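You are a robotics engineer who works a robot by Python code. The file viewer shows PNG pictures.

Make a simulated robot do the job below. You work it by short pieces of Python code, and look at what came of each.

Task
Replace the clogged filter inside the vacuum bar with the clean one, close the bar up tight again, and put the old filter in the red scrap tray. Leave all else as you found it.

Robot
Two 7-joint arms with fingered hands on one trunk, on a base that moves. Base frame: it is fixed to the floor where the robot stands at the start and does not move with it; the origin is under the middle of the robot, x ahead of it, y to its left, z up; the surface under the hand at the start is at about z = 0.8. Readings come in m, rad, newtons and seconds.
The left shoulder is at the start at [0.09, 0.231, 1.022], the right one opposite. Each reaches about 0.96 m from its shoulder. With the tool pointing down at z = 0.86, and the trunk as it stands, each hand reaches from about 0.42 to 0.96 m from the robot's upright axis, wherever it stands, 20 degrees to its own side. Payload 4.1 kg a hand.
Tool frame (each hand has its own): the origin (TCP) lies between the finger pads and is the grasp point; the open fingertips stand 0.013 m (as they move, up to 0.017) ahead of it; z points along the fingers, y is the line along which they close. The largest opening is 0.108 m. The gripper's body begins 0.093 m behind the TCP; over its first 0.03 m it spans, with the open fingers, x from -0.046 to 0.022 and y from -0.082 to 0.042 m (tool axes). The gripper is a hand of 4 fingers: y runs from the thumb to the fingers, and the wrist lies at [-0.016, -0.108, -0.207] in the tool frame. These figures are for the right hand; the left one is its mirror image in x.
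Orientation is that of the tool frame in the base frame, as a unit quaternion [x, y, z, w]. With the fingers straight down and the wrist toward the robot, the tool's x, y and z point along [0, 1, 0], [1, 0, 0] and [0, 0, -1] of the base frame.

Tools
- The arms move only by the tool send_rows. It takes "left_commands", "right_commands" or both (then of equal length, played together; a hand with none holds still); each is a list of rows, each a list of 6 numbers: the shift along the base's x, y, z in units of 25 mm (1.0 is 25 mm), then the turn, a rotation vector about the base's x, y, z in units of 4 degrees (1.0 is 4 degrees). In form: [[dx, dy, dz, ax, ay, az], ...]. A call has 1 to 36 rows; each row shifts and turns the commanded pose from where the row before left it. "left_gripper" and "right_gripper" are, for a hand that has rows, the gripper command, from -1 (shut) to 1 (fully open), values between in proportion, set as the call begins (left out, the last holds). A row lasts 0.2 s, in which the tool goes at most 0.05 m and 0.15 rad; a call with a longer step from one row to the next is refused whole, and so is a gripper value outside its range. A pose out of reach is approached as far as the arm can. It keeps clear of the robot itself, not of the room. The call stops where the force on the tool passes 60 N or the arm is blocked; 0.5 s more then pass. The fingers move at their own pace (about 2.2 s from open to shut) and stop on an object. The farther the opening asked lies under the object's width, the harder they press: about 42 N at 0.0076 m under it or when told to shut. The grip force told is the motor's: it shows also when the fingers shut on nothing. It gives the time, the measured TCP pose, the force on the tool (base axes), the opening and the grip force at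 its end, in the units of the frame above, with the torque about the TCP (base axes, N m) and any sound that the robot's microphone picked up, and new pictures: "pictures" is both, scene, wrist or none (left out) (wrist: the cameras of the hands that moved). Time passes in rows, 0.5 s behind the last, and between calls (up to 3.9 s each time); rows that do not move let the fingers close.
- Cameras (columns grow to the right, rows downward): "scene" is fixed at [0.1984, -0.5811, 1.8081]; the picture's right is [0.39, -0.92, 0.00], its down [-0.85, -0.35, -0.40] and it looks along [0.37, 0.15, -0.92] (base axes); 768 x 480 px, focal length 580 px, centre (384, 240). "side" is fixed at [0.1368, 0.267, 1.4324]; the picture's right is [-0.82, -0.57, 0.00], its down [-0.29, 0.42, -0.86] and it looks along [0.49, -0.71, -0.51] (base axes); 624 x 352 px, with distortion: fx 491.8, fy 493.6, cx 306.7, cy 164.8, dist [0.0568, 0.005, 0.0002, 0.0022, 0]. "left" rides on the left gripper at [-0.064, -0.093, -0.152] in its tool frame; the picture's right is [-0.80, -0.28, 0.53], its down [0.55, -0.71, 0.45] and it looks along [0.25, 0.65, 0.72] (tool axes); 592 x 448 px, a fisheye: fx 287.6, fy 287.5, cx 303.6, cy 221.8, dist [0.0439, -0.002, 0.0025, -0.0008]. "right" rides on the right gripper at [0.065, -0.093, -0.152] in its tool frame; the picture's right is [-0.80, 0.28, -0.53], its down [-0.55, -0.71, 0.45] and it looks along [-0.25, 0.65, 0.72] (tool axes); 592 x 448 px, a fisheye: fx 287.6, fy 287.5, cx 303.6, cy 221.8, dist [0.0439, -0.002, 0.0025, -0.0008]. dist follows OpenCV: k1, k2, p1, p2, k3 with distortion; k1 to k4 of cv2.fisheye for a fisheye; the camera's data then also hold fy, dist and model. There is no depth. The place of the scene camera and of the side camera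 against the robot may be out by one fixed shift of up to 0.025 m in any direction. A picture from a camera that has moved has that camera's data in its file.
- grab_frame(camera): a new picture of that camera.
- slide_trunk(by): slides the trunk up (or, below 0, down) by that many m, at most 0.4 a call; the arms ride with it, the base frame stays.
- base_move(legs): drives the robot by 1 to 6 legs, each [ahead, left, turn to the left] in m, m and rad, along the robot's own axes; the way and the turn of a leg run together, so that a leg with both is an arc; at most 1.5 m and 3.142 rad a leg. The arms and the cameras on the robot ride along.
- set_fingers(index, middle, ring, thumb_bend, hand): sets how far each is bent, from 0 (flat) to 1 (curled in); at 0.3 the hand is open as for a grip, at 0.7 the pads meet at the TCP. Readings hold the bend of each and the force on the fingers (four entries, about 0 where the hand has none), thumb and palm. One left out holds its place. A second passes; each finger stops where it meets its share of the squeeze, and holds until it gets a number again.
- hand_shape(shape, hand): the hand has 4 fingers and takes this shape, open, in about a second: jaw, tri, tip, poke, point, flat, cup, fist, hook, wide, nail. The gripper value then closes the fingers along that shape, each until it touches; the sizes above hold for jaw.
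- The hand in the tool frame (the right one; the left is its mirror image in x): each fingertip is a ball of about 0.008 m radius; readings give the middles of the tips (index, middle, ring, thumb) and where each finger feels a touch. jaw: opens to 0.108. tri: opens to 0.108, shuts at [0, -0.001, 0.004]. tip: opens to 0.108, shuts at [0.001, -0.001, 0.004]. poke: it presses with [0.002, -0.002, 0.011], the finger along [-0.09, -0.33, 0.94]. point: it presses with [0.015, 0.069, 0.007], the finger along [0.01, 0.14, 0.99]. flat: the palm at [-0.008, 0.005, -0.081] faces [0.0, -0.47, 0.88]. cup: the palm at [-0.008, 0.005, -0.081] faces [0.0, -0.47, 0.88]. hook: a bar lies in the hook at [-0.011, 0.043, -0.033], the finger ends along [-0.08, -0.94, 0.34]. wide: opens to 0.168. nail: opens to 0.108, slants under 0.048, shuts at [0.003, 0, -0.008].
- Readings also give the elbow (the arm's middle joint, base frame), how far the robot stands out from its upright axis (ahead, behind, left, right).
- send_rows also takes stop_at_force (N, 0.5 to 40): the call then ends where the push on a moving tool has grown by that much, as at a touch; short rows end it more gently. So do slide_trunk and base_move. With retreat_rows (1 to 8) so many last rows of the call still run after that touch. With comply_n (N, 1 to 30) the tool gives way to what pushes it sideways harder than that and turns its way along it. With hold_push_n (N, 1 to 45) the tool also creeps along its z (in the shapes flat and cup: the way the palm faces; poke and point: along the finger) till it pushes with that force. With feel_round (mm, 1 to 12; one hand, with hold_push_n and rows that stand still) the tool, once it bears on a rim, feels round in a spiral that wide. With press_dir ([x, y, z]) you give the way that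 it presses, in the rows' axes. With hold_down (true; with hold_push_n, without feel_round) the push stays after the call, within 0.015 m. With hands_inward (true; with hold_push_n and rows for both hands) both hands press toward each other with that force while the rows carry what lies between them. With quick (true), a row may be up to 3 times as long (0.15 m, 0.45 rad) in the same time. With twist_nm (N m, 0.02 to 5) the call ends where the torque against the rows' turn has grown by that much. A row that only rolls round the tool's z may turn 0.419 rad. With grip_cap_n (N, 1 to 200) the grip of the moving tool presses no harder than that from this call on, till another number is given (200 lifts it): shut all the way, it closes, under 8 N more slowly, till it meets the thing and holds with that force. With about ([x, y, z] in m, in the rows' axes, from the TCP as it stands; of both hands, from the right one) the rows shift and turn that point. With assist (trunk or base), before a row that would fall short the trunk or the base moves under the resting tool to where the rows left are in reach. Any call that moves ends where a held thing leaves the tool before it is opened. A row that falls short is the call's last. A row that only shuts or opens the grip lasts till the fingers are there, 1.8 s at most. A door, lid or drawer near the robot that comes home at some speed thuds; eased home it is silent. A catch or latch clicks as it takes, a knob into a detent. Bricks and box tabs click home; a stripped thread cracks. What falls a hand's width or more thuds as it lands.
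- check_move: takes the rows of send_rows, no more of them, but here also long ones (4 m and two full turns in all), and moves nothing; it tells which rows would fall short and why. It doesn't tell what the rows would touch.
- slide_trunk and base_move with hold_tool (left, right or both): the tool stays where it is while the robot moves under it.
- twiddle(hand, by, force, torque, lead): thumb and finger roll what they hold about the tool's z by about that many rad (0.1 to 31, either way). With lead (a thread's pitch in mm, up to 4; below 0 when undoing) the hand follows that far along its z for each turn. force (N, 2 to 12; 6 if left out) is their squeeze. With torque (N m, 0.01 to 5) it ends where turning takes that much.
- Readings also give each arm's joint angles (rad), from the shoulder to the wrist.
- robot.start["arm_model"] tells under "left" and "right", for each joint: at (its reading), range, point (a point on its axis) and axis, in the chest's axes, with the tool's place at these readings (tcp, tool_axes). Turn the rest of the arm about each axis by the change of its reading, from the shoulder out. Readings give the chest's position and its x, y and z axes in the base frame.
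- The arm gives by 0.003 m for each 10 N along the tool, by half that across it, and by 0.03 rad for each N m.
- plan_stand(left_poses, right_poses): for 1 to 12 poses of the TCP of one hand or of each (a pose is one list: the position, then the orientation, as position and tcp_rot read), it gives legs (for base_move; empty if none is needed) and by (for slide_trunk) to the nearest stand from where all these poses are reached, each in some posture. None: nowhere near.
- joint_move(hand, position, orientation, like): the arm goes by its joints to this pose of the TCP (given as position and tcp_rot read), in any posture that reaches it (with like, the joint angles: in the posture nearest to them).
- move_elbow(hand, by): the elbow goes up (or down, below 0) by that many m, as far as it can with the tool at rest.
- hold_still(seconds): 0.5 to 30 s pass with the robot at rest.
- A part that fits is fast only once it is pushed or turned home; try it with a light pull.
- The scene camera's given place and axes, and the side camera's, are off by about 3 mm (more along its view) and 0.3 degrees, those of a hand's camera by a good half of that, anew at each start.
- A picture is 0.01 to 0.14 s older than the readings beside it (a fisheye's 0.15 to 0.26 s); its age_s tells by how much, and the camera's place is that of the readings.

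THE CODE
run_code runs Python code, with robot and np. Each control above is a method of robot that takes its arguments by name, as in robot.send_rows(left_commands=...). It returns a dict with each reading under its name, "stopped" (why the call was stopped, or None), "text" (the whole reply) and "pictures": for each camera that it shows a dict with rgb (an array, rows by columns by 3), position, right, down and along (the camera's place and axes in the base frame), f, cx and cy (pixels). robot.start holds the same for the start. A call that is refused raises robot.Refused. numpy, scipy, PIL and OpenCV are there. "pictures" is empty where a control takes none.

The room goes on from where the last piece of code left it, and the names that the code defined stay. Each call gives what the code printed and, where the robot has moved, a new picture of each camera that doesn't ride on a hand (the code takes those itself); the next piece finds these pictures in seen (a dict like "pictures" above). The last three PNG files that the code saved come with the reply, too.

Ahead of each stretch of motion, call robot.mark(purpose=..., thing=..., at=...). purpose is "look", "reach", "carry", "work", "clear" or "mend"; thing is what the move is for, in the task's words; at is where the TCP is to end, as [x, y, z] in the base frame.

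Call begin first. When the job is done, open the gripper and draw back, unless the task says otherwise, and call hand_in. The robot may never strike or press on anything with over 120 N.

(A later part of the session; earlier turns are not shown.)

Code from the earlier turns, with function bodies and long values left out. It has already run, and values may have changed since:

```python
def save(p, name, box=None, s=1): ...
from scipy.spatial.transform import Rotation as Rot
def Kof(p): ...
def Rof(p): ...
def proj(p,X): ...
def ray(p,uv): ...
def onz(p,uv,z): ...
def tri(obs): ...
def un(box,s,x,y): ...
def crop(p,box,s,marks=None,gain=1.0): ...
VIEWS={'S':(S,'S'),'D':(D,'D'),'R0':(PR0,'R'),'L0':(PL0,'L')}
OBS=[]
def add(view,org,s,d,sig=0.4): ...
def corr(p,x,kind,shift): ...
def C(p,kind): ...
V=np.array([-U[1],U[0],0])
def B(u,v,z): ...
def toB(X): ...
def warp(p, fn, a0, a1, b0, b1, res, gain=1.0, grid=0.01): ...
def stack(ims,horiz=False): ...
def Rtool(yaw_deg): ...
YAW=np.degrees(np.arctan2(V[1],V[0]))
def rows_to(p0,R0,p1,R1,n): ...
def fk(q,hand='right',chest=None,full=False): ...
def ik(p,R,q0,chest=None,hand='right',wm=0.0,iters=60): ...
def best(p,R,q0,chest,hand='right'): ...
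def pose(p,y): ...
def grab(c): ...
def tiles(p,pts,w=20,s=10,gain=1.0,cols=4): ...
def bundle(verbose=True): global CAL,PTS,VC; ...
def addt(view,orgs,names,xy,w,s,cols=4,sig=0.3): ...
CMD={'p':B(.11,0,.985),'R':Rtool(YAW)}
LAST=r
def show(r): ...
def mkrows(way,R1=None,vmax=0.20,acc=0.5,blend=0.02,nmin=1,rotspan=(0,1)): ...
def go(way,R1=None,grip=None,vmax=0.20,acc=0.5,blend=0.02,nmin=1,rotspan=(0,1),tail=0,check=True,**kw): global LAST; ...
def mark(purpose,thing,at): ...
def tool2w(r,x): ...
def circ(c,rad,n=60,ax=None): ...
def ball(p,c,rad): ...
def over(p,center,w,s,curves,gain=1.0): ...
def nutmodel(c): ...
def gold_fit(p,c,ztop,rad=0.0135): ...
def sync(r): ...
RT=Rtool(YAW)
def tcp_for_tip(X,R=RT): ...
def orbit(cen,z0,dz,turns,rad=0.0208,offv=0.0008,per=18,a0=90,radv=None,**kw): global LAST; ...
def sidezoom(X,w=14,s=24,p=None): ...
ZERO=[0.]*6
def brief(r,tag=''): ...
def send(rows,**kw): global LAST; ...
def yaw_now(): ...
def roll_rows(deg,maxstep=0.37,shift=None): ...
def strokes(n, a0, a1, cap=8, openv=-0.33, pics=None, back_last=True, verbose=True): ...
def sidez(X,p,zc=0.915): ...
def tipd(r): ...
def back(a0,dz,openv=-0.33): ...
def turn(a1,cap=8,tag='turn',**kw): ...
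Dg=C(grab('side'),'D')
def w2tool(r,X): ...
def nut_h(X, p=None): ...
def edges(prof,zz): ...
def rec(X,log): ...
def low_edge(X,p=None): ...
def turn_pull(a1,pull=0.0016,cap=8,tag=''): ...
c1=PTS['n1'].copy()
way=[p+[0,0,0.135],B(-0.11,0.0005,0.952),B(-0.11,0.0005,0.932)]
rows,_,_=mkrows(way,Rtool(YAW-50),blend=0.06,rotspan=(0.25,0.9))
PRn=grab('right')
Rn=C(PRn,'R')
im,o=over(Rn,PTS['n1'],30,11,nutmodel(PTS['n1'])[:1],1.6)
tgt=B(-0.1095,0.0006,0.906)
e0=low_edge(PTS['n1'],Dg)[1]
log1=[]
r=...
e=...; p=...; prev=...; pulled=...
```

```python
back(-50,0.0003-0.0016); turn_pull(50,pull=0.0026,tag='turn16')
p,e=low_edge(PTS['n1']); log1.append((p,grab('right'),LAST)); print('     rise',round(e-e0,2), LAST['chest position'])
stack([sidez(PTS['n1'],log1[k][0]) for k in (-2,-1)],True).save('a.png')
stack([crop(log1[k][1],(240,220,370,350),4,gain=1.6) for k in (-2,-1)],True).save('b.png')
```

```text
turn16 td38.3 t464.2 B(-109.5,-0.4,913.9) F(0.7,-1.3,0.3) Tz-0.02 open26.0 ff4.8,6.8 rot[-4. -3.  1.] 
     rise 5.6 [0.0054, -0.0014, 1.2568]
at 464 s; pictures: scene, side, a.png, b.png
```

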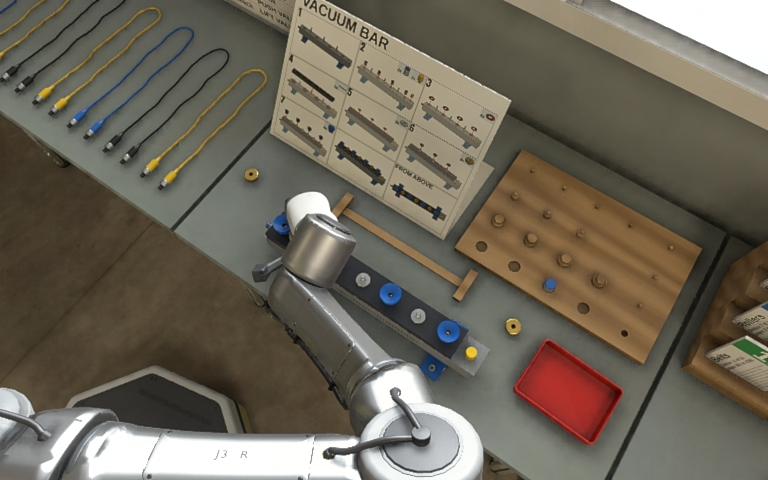

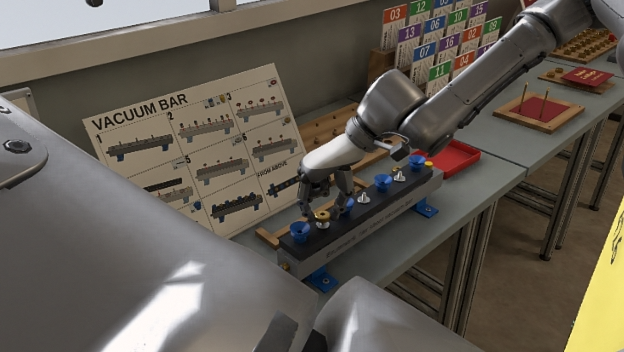

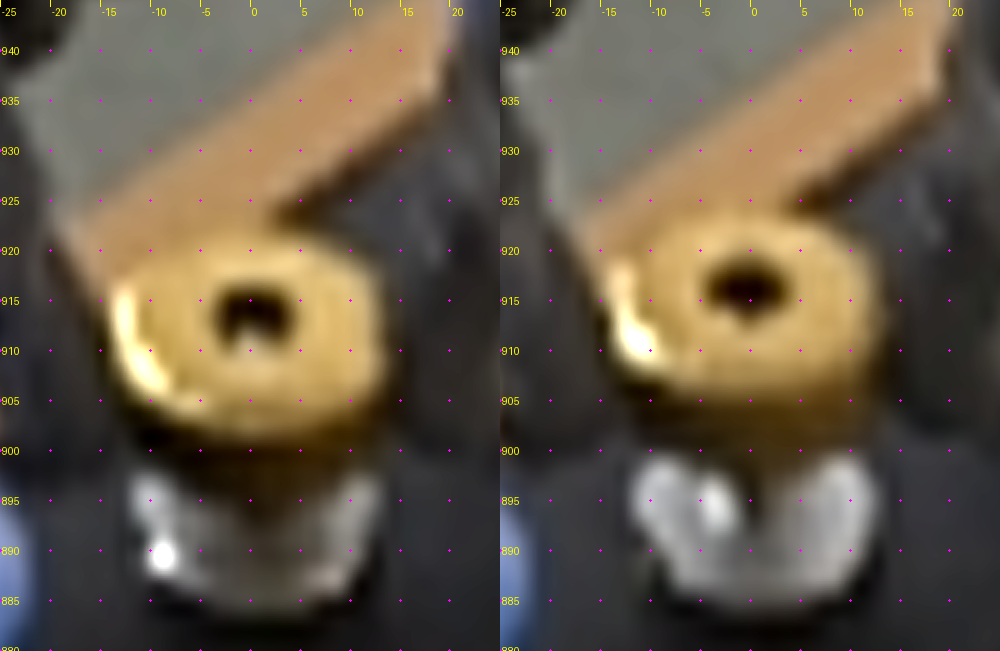

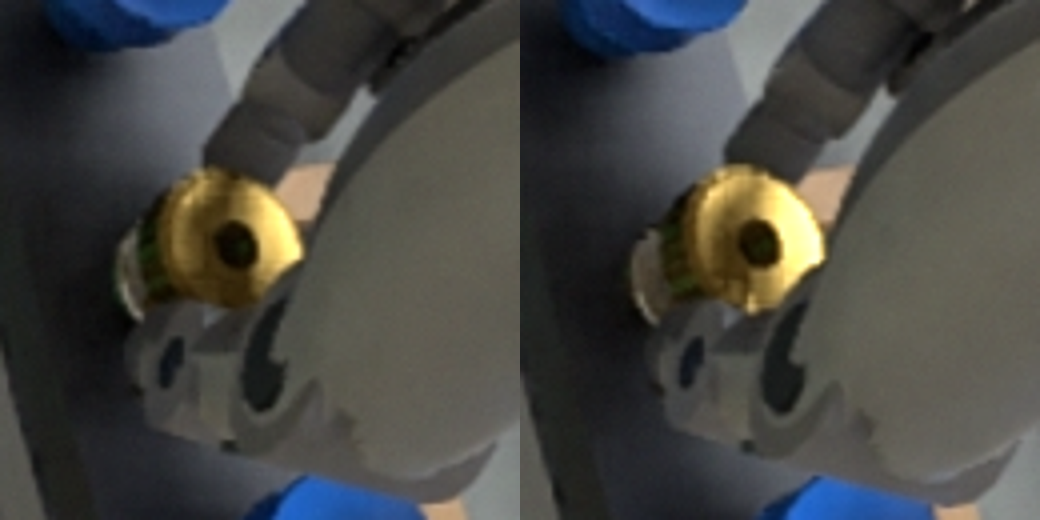

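```python
PARK1=B(-0.275,0.085,0.80)
mark('carry','left thumb nut',PARK1+[0,0,0.013])
p=CMD['p'].copy()
r=go([p+[0,0,0.013]],vmax=0.03,stop_at_force=5)
assert not r['stopped']
p=CMD['p'].copy()
r=go([p+[0,0,0.028]+0.008*V,B(-0.275,0.085,0.95),PARK1+[0,0,0.024]],Rtool(YAW+10),blend=0.05,rotspan=(0.05,0.6))
r=go([PARK1+[0,0,0.004]],vmax=0.02,stop_at_force=2.5)
PRi=grab('right'); crop(PRi,(200,180,400,380),5,gain=1.6).save('a.png')
```

```text
t 465.5 stop None | pos [ 0.5204 -0.3098  0.9282] B [-0.109   0.0014  0.9282] | cmdB [-0.1095  0.0006  0.9261] | F [0.0, 0.3, -0.3] T [-0.01, 0.02, 0.0] | open 0.0271 grip 3.7 [2.5, 0.0, 0.1, 0.0, 2.6, 0.0]
   q [1.026, 1.539, -1.609, 2.269, 0.677, -0.457, 0.796] tips [0.0008, 0.0206, 0.0039] [-0.0012, -0.0193, 0.003] rotErr [-3.5 -2.7  2.1]
   >> right_touch: [[0.0002, 0.0154, 0.0041], -, -, [0.0003, -0.0129, 0.0035]]
   >> right joints allow a turn about the tool's z of: [2.269, -0.175]
t 470.0 stop None | pos [ 0.6361 -0.1631  0.8248] B [-0.276   0.0851  0.8248] | cmdB [-0.275  0.085  0.824] | F [0.8, -0.1, -0.3] T [0.0, -0.02, -0.03] | open 0.0245 grip 3.6 [2.8, 0.0, 0.0, 0.0, 2.9, 0.1]
   q [0.958, 0.859, -1.517, 1.881, 0.351, -1.127, 1.641] tips [0.0, 0.02, 0.0041] [-0.0012, -0.0193, 0.003] rotErr [-1.5 -4.2  6.3]
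   >> right_touch: [[0.0002, 0.0149, 0.0039], -, -, [0.0008, -0.0133, 0.0032]]
   >> right joints allow a turn about the tool's z of: [1.745, -6.283]
t 471.8 stop stopped in row 7 (right hand): the force on the tool changed by as much as was asked; the commanded pose now lies on the row's line, as far along as the tool got | pos [ 0.6351 -0.1637  0.814 ] B [-0.2752  0.0842  0.814 ] | cmdB [-0.2752  0.0842  0.814 ] | F [-0.1, 0.1, 1.4] T [-0.01, -0.03, 0.01] | open 0.0248 grip 4.9 [5.1, 0.0, 0.0, 0.0, 4.3, 0.0]
   q [0.949, 0.848, -1.534, 1.855, 0.332, -1.108, 1.655] tips [0.0006, 0.0199, 0.0037] [-0.0012, -0.0193, 0.003] rotErr [-1.5 -4.2  6.3]
   >> right_touch: [[0.0013, 0.016, 0.0064], -, -, [-0.0009, -0.0118, 0.0038]]
   >> right joints allow a turn about the tool's z of: [1.745, -6.283]
   >> stopped in row 7 (right hand): the force on the tool changed by as much as was asked; the commanded pose now lies on the row's line, as far along as the tool got
at 472 s; pictures: scene, side, a.png
```

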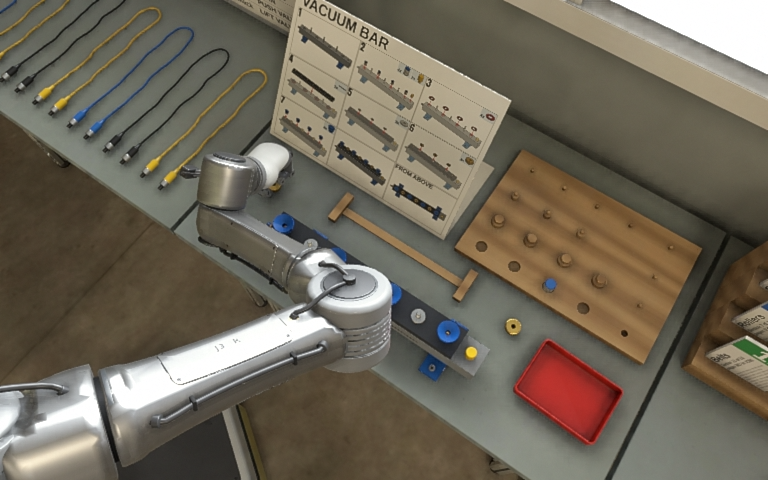

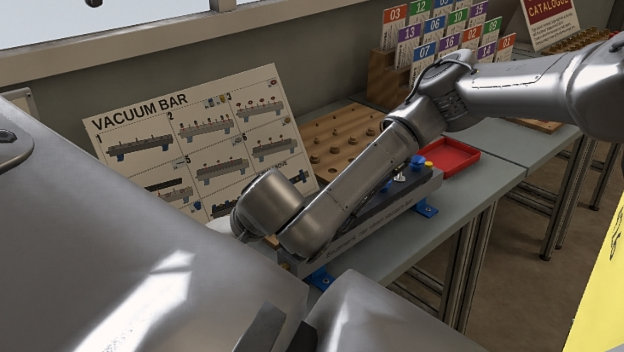

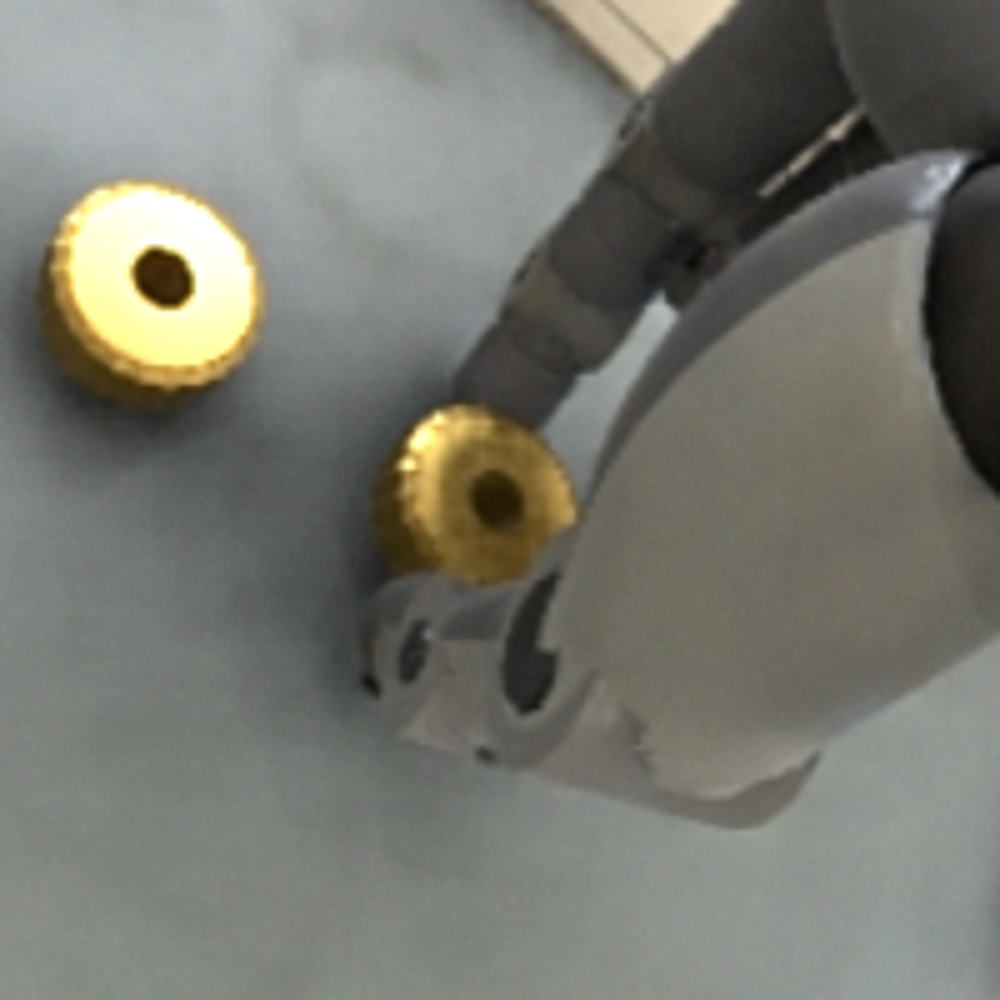

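```python
REL1=(CMD['p'].copy(),CMD['R'])
mark('clear','left thumb nut',CMD['p']+[0,0,0.02])
r=send([ZERO],right_gripper=-0.2); brief(r)
PRj1=grab('right'); rj1=r
mark('reach','cover of the vacuum bar',B(-0.004,0,0.8855))
p=CMD['p'].copy()
r=go([p+[0,0,0.14],B(-0.004,0.0005,0.948)],RT,blend=0.06,rotspan=(0.2,0.9))
r=robot.hand_shape(shape='jaw',hand='right'); show(r); print(r['right_fingertips'])
PRo=grab('right'); save(PRo,'a.png',None,2)
Ro=C(PRo,'R')
warp(Ro,lambda a,b:B(a,b,0.8905),-0.2,0.05,-0.04,0.04,0.00016,1.5,grid=0.01).save('b.png')
```

```text
t473.5 B(-275.2,84.1,813.9) F(0.1,-0.1,0.9) Tz0.02 open44.6 ff0.4,0.1 rot[-1. -4.  6.] 
t 474.3 stop stopped in row 2 (right hand): the held thing left the tool; the commanded pose is now the measured one | pos [ 0.6347 -0.1642  0.8123] B [-0.2747  0.0839  0.8123] | cmdB [-0.2747  0.0839  0.8123] | F [0.4, 0.7, 0.2] T [-0.04, 0.0, 0.01] | open 0.0412 grip 0.1 [0.1, 0.0, 0.0, 0.0, 0.1, 0.0]
   q [0.948, 0.848, -1.531, 1.855, 0.333, -1.108, 1.653] tips [-0.0004, 0.0294, 0.0041] [-0.0022, -0.0288, 0.0036] rotErr [ -1.8  -4.1 180.9]
   >> right joints allow a turn about the tool's z of: [1.745, -6.283]
   >> stopped in row 2 (right hand): the held thing left the tool; the commanded pose is now the measured one
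t 475.2 stop None | pos [ 0.6348 -0.1642  0.8122] B [-0.2747  0.084   0.8122] | cmdB [-0.2747  0.0839  0.8123] | F [-0.3, 0.1, -0.8] T [0.0, -0.01, 0.0] | open 0.1047 grip 0.1 [0.1, 0.1, 0.1, 0.0, 0.0, 0.0]
   q [0.948, 0.848, -1.531, 1.855, 0.332, -1.108, 1.653] tips [0.0084, 0.0603, 0.0042] [-0.0072, -0.0595, 0.0018] rotErr [ -1.8  -4.1 180.9]
[[0.0084, 0.0603, 0.0042], [-0.0093, 0.0545, 0.0051], [-0.027, 0.0569, 0.0027], [-0.0072, -0.0595, 0.0018]]
at 475 s; pictures: scene, side, a.png, b.png
```

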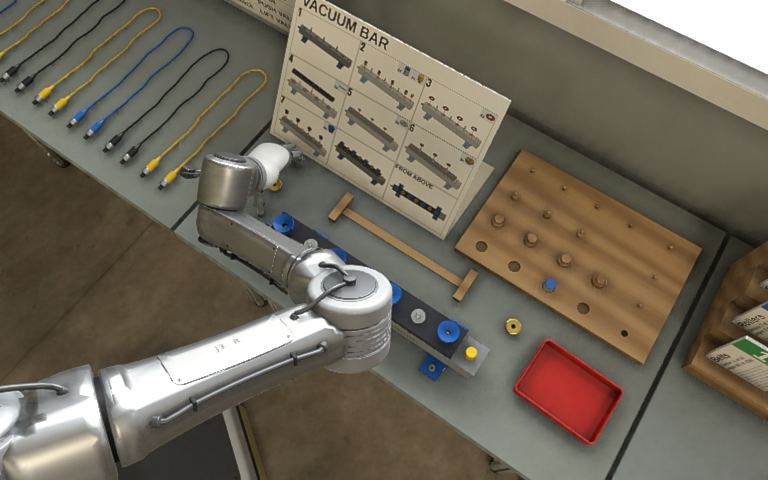

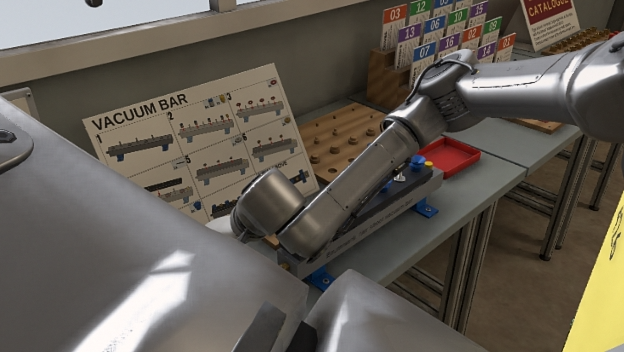

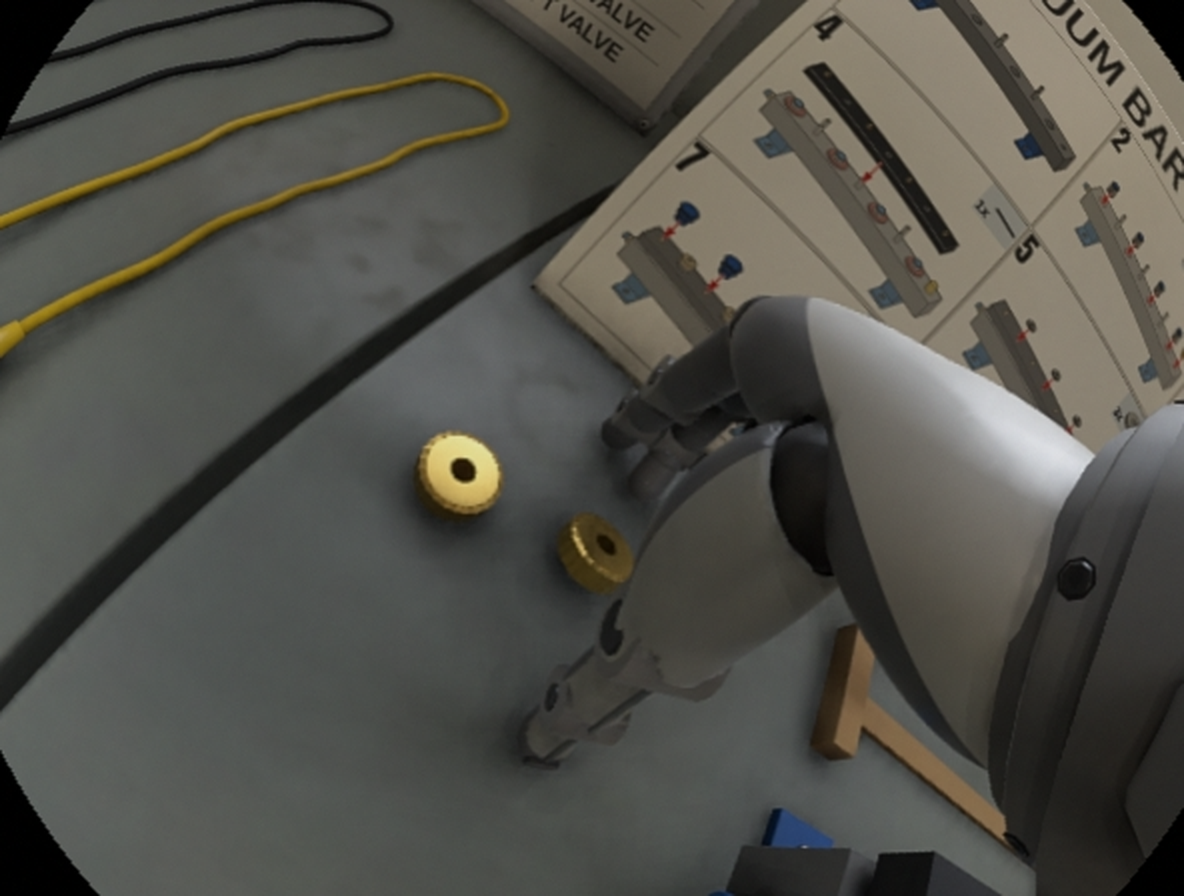

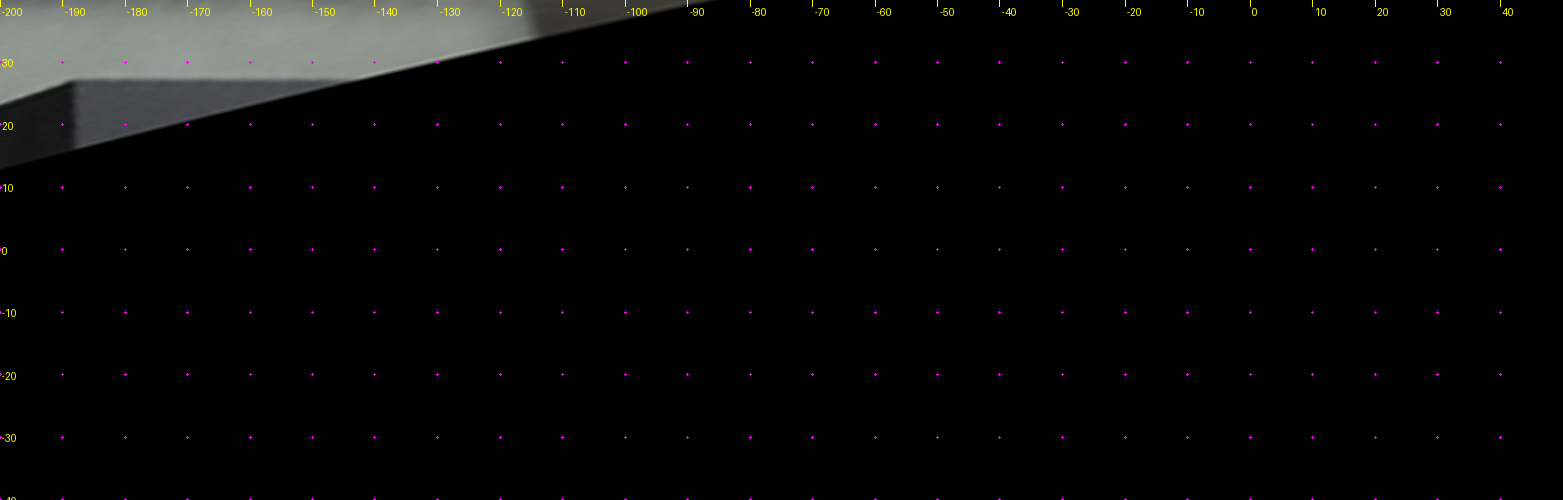

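```python
CMD['R']=Rtool(YAW+10); CMD['p']=np.array(r['right_position'])
_go=go
def go(way,R1=None,allow_stop=False,**kw):
    R0=CMD['R']; r=_go(way,R1,**kw)
    if r['stopped']:
        if R1 is not None and (R1*R0.inv()).magnitude()>0.02: CMD['R']=Rot.from_quat(r['right_tcp_rot'])
        if not (allow_stop or 'stop_at_force' in kw): raise RuntimeError('stopped: '+r['stopped'])
    return r
PRp=grab('right')
stack([crop(p,(240,220,370,350),4,gain=1.8) for p in (PRj1,PRo,PRp)],True).save('a.png')
crop(grab('scene'),(235,155,305,215),14,gain=1.3).save('b.png')
```

```text
at 476 s; pictures: a.png, b.png
```

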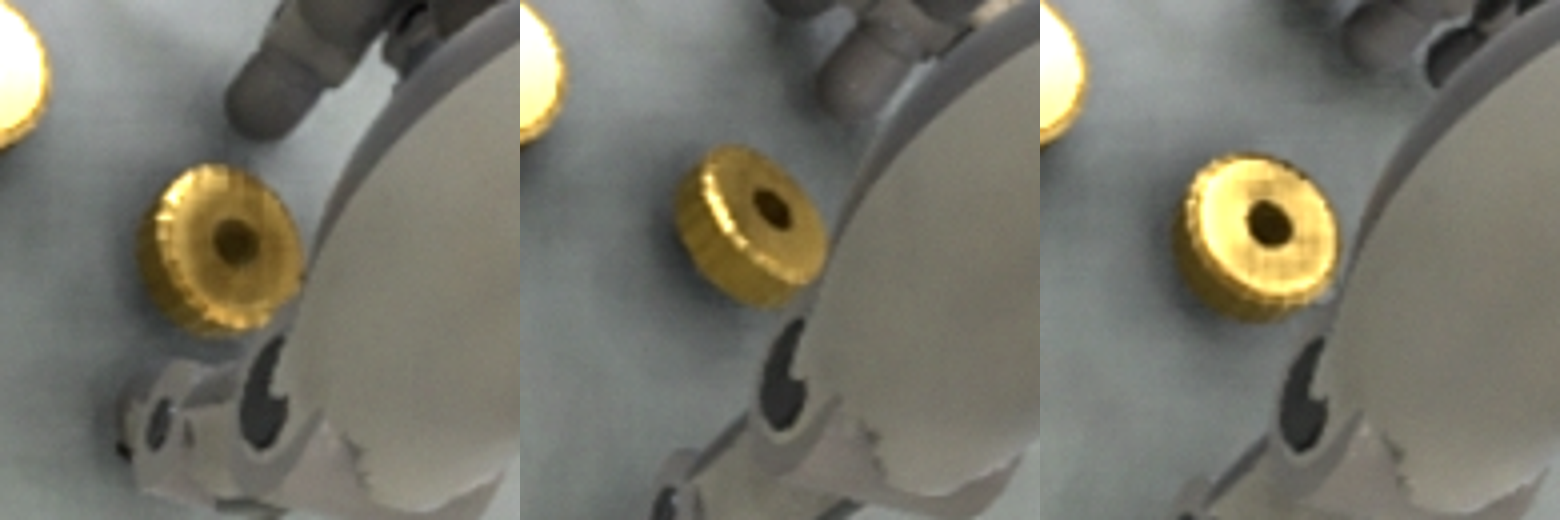

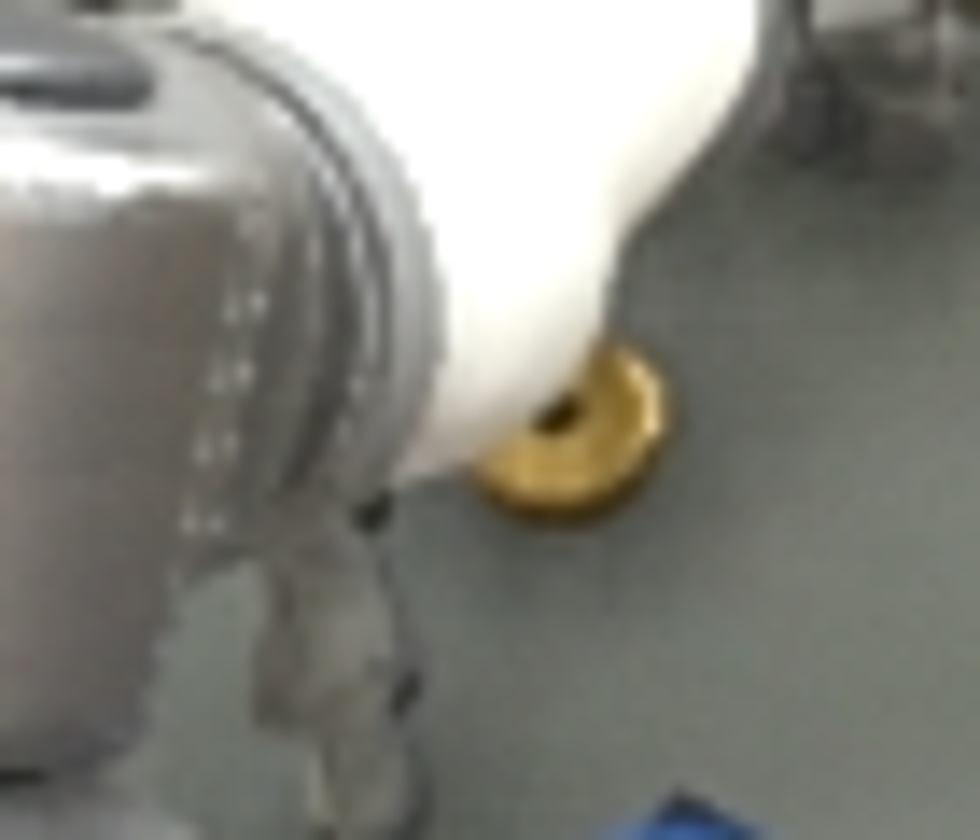

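```python
mark('reach','cover of the vacuum bar',B(-0.004,0,0.8855))
p=CMD['p'].copy()
r=go([p+[0,0,0.14],B(-0.004,0.0005,0.952),B(-0.004,0.0005,0.925)],RT,blend=0.05,rotspan=(0.2,0.9),grip=0.45)
print(r['right_fingertips'])
PRo=grab('right'); save(PRo,'a.png',None,2)
Ro=C(PRo,'R')
warp(Ro,lambda a,b:B(a,b,0.8905),-0.2,0.05,-0.04,0.04,0.00016,1.5,grid=0.01).save('b.png')
```

```text
t 479.2 stop None | pos [ 0.4995 -0.412   0.9258] B [-0.0046  0.0016  0.9258] | cmdB [-0.004   0.0005  0.925 ] | F [-0.4, -0.8, 0.0] T [0.0, 0.0, 0.0] | open 0.0781 grip 0.1 [0.1, 0.0, 0.0, 0.0, 0.0, 0.0]
   q [0.749, 1.642, -1.447, 2.327, 0.297, -0.883, 1.712] tips [0.0088, 0.0471, 0.0043] [-0.005, -0.0458, 0.0031] rotErr [-0.3 -2.8 13.7]
   >> right joints allow a turn about the tool's z of: [1.571, -0.698]
[[0.0088, 0.0471, 0.0043], [-0.01, 0.0467, 0.0046], [-0.0278, 0.0482, -0.0001], [-0.005, -0.0458, 0.0031]]
at 479 s; pictures: scene, side, a.png, b.png
```

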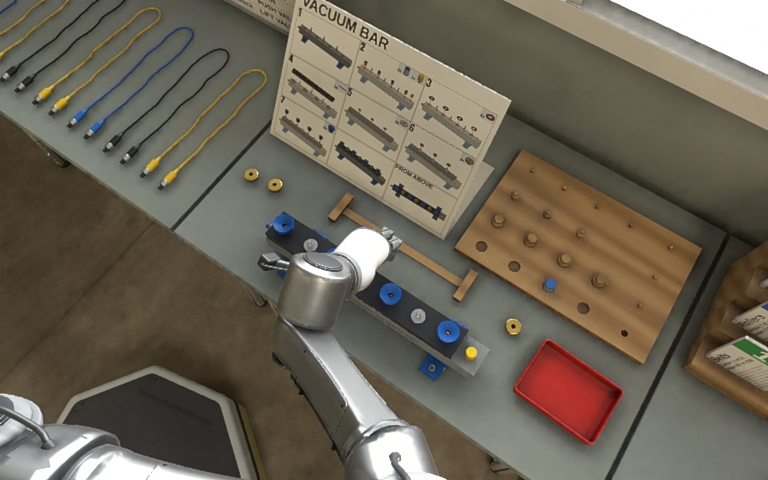

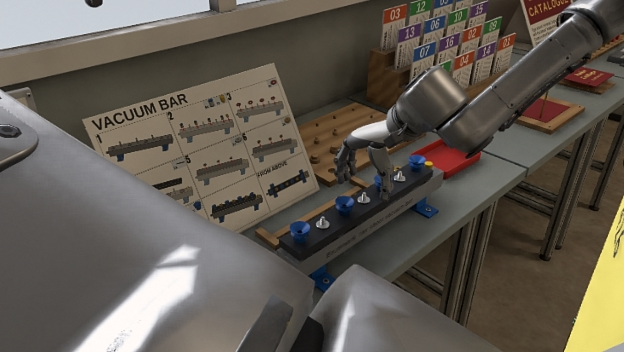

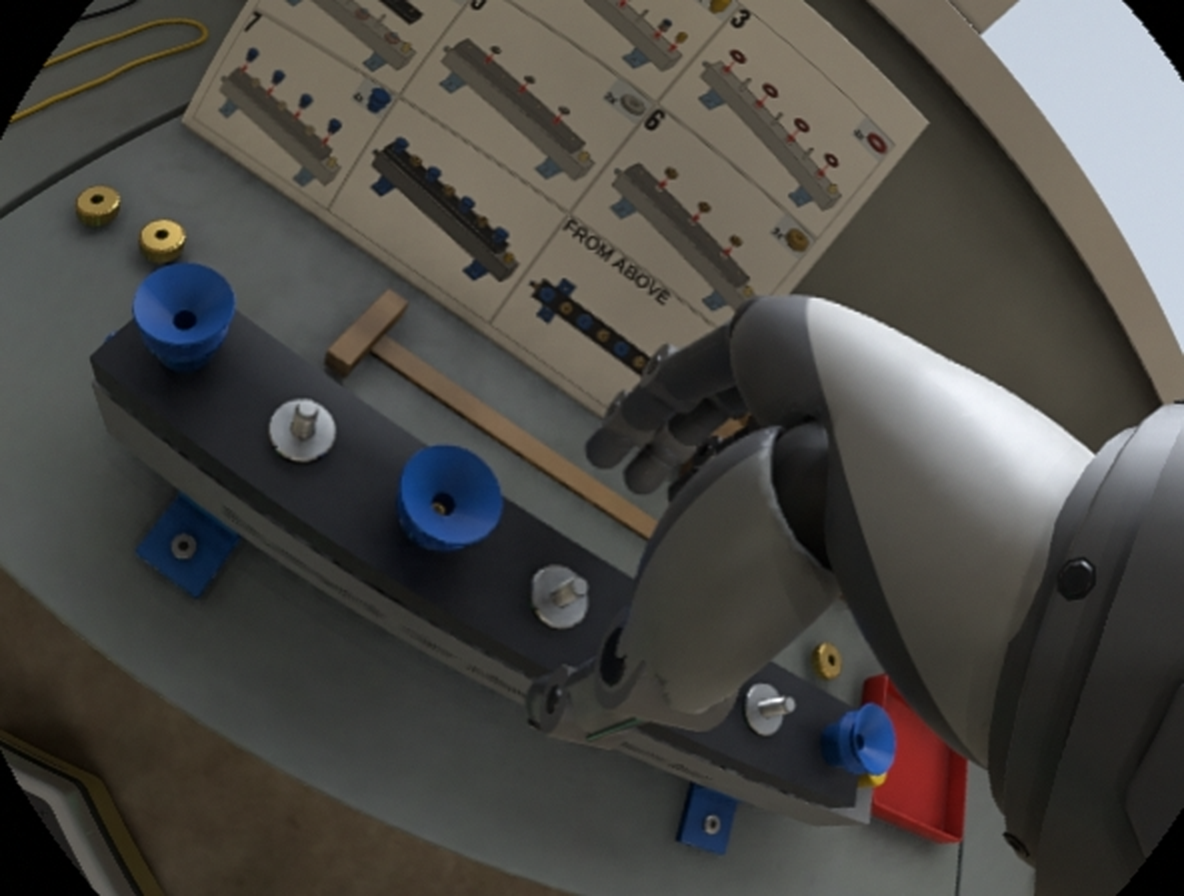

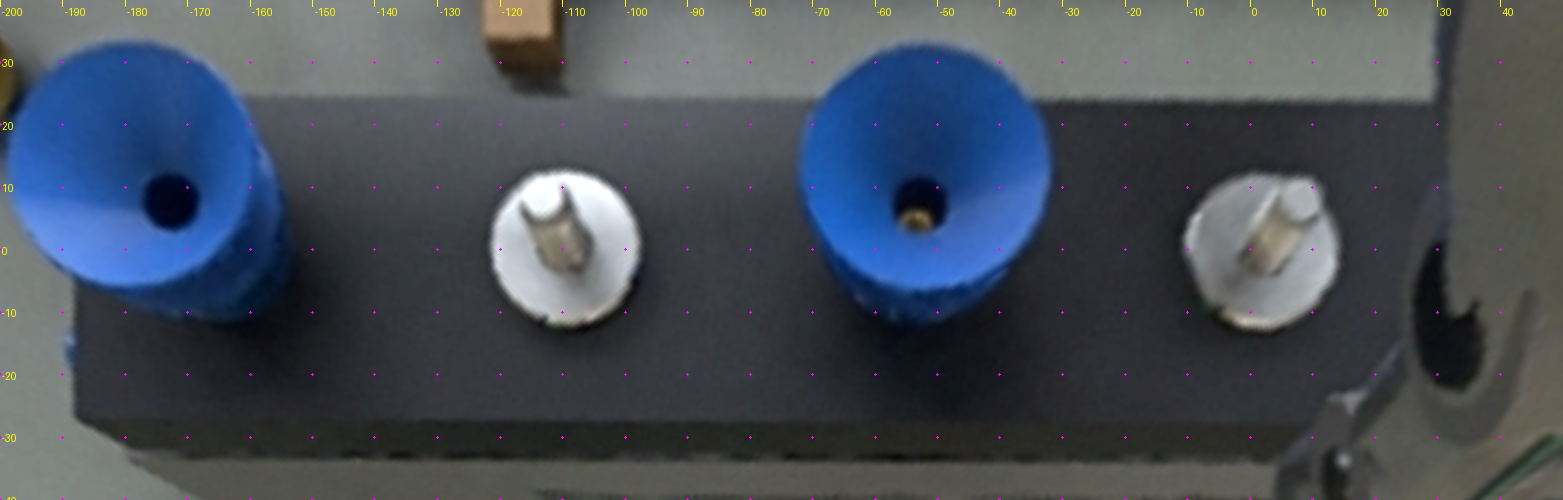

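```python
r=go([B(-0.004,-0.001,0.886)],Rtool(YAW-0.65),nmin=5,grip=0.25)
PRq=grab('right'); Rq=C(PRq,'R')
r=send([ZERO]*3,right_gripper=-1.0,grip_cap_n=30); show(r); print(r['right_fingertips'])
PRG=grab('right'); RG=C(PRG,'R'); rG=r; CMDG=(CMD['p'].copy(),CMD['R']); SG=grab('scene'); DG=grab('side')
save(PRG,'a.png',None,2)
stack([warp(p,lambda a,b:B(a,b,0.891),-0.2,0.2,-0.045,0.04,0.00025,1.5,grid=0.02) for p in (Rq,RG)]).save('b.png')
over(C(DG,'D'),B(0,0,0.9),45,10,[],1.6)[0].save('c.png')
```

```text
t 480.4 stop None | pos [ 0.4983 -0.4118  0.8884] B [-0.0046  0.0004  0.8884] | cmdB [-0.004 -0.001  0.886] | F [0.0, -0.1, 0.3] T [0.01, 0.0, 0.01] | open 0.0675 grip 0.1 [0.0, 0.1, 0.0, 0.0, 0.1, 0.0]
   q [0.681, 1.571, -1.449, 2.262, 0.209, -0.888, 1.766] tips [0.009, 0.0416, 0.0046] [-0.0043, -0.0413, 0.0036] rotErr [0.  0.  5.1]
   >> right joints allow a turn about the tool's z of: [1.571, -0.873]
t 482.5 stop None | pos [ 0.4987 -0.4117  0.8888] B [-0.0048  0.0007  0.8888] | cmdB [-0.004 -0.001  0.886] | F [1.8, -0.3, 0.2] T [0.02, 0.03, 0.13] | open 0.0425 grip 29.8 [15.8, 8.9, 4.3, 0.0, 27.5, 0.0]
   q [0.682, 1.571, -1.449, 2.262, 0.211, -0.887, 1.763] tips [0.0079, 0.0306, 0.0039] [-0.0022, -0.0314, 0.0026] rotErr [1.6 1.3 9.5]
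   >> right_mean force: [1.18, -0.31, -0.08]
   >> right_touch: [[0.0079, 0.0269, 0.0036], [-0.0101, 0.0267, 0.0034], [-0.0284, 0.026, 0.0003], [-0.0032, -0.0253, 0.0031]]
   >> right joints allow a turn about the tool's z of: [1.571, -0.873]
[[0.0079, 0.0306, 0.0039], [-0.0101, 0.0319, 0.0044], [-0.0282, 0.0323, 0.0001], [-0.0022, -0.0314, 0.0026]]
at 483 s; pictures: scene, side, a.png, b.png, c.png
```

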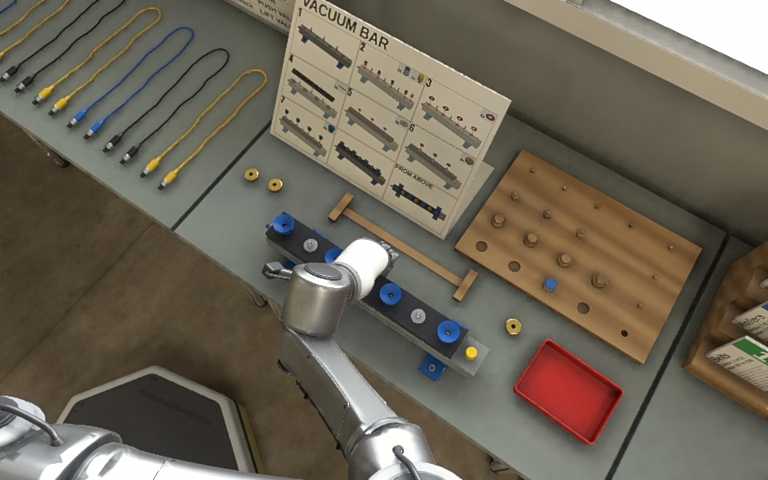

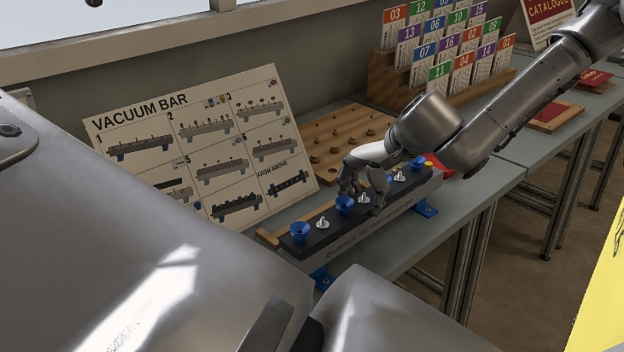

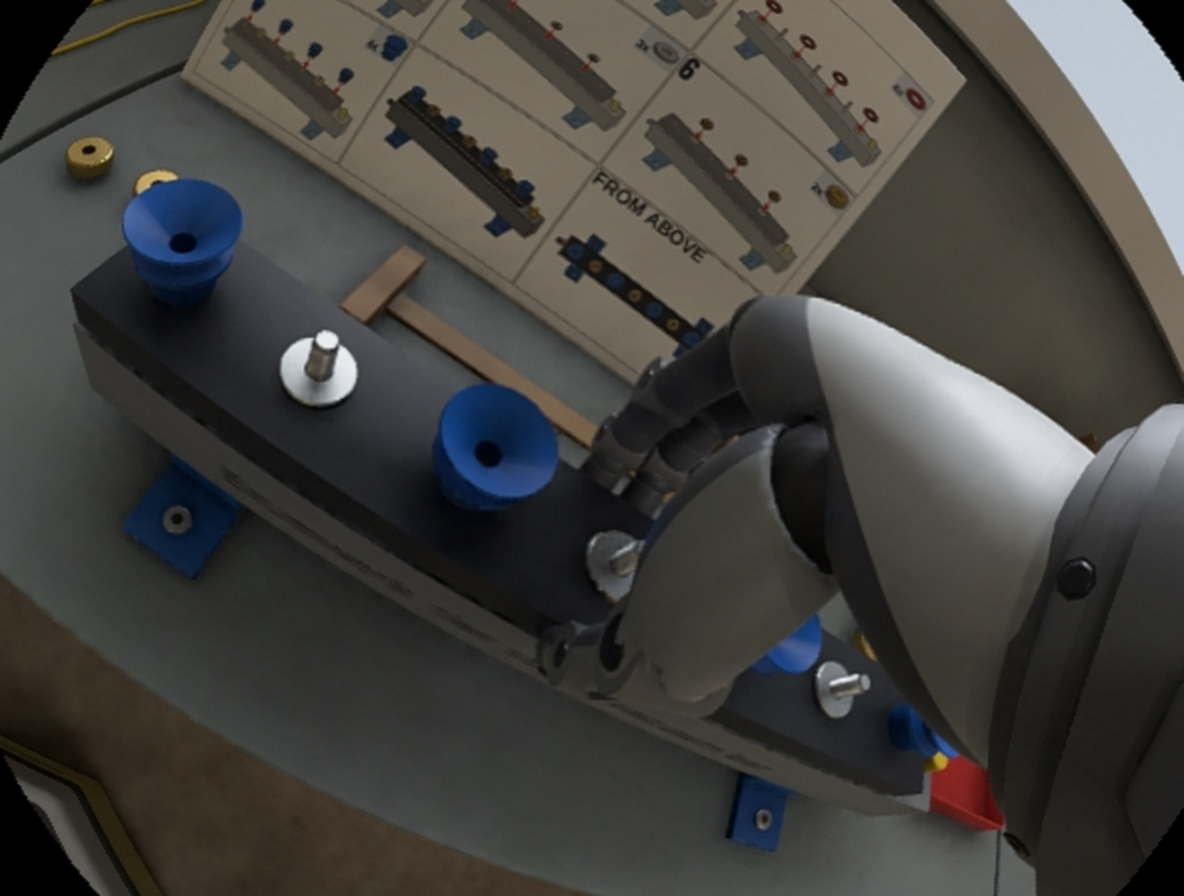

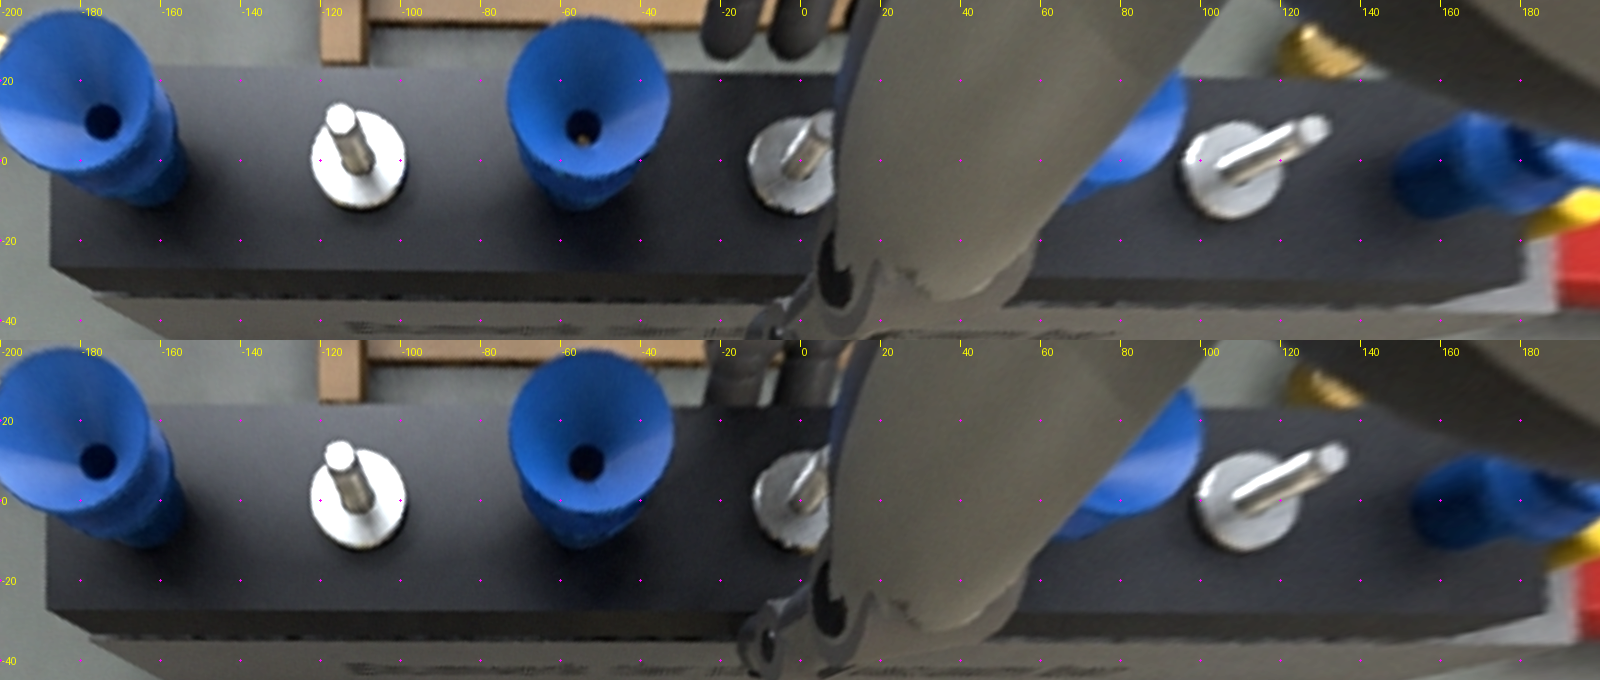

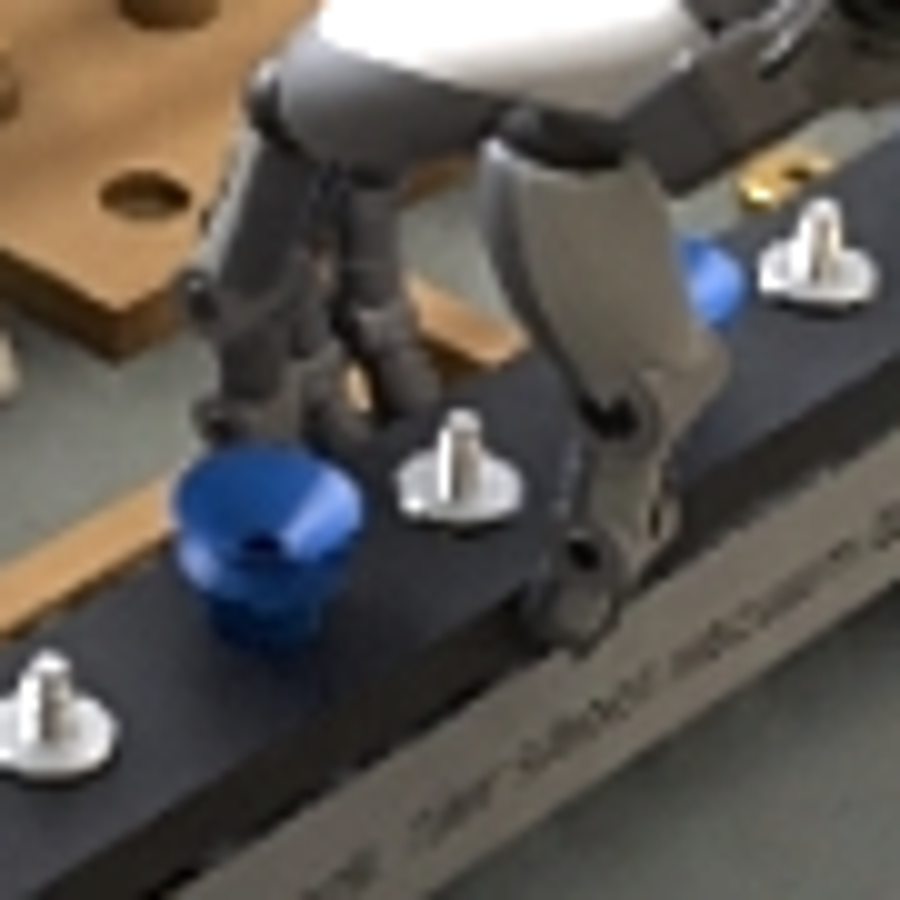

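```python
REST=B(-0.004,0.1175,0.83)
mark('carry','cover of the vacuum bar',REST)
r=go([CMD['p']+[0.0004,0,0.007]],Rtool(YAW-0.1),vmax=0.012,stop_at_force=20,tail=3); print(r['right_fingertips'])
PRr=grab('right'); Dr=grab('side')
save(PRr,'a.png',None,2)
over(C(Dr,'D'),B(0,0,0.9),100,6,[],1.6)[0].save('c.png')
```

```text
t 484.6 stop None | pos [ 0.4978 -0.4116  0.892 ] B [-0.0047 -0.0002  0.892 ] | cmdB [-0.0041 -0.0006  0.893 ] | F [0.5, -0.8, -5.9] T [0.04, 0.02, 0.02] | open 0.0425 grip 30.4 [15.7, 8.8, 4.2, 0.0, 28.8, 0.1]
   q [0.688, 1.581, -1.447, 2.269, 0.222, -0.881, 1.747] tips [0.0079, 0.0306, 0.0039] [-0.0022, -0.0314, 0.0026] rotErr [-2.5  3.1  7. ]
   >> right_mean force: [-0.02, -0.01, -4.86]
   >> right_touch: [[0.0079, 0.0255, 0.0033], [-0.0109, 0.0254, 0.0039], [-0.028, 0.0264, 0.0], [-0.0033, -0.0261, 0.0034]]
   >> right joints allow a turn about the tool's z of: [1.571, -0.873]
[[0.0079, 0.0306, 0.0039], [-0.0102, 0.0311, 0.0038], [-0.0282, 0.0323, 0.0001], [-0.0022, -0.0314, 0.0026]]
at 485 s; pictures: scene, side, a.png, c.png
```

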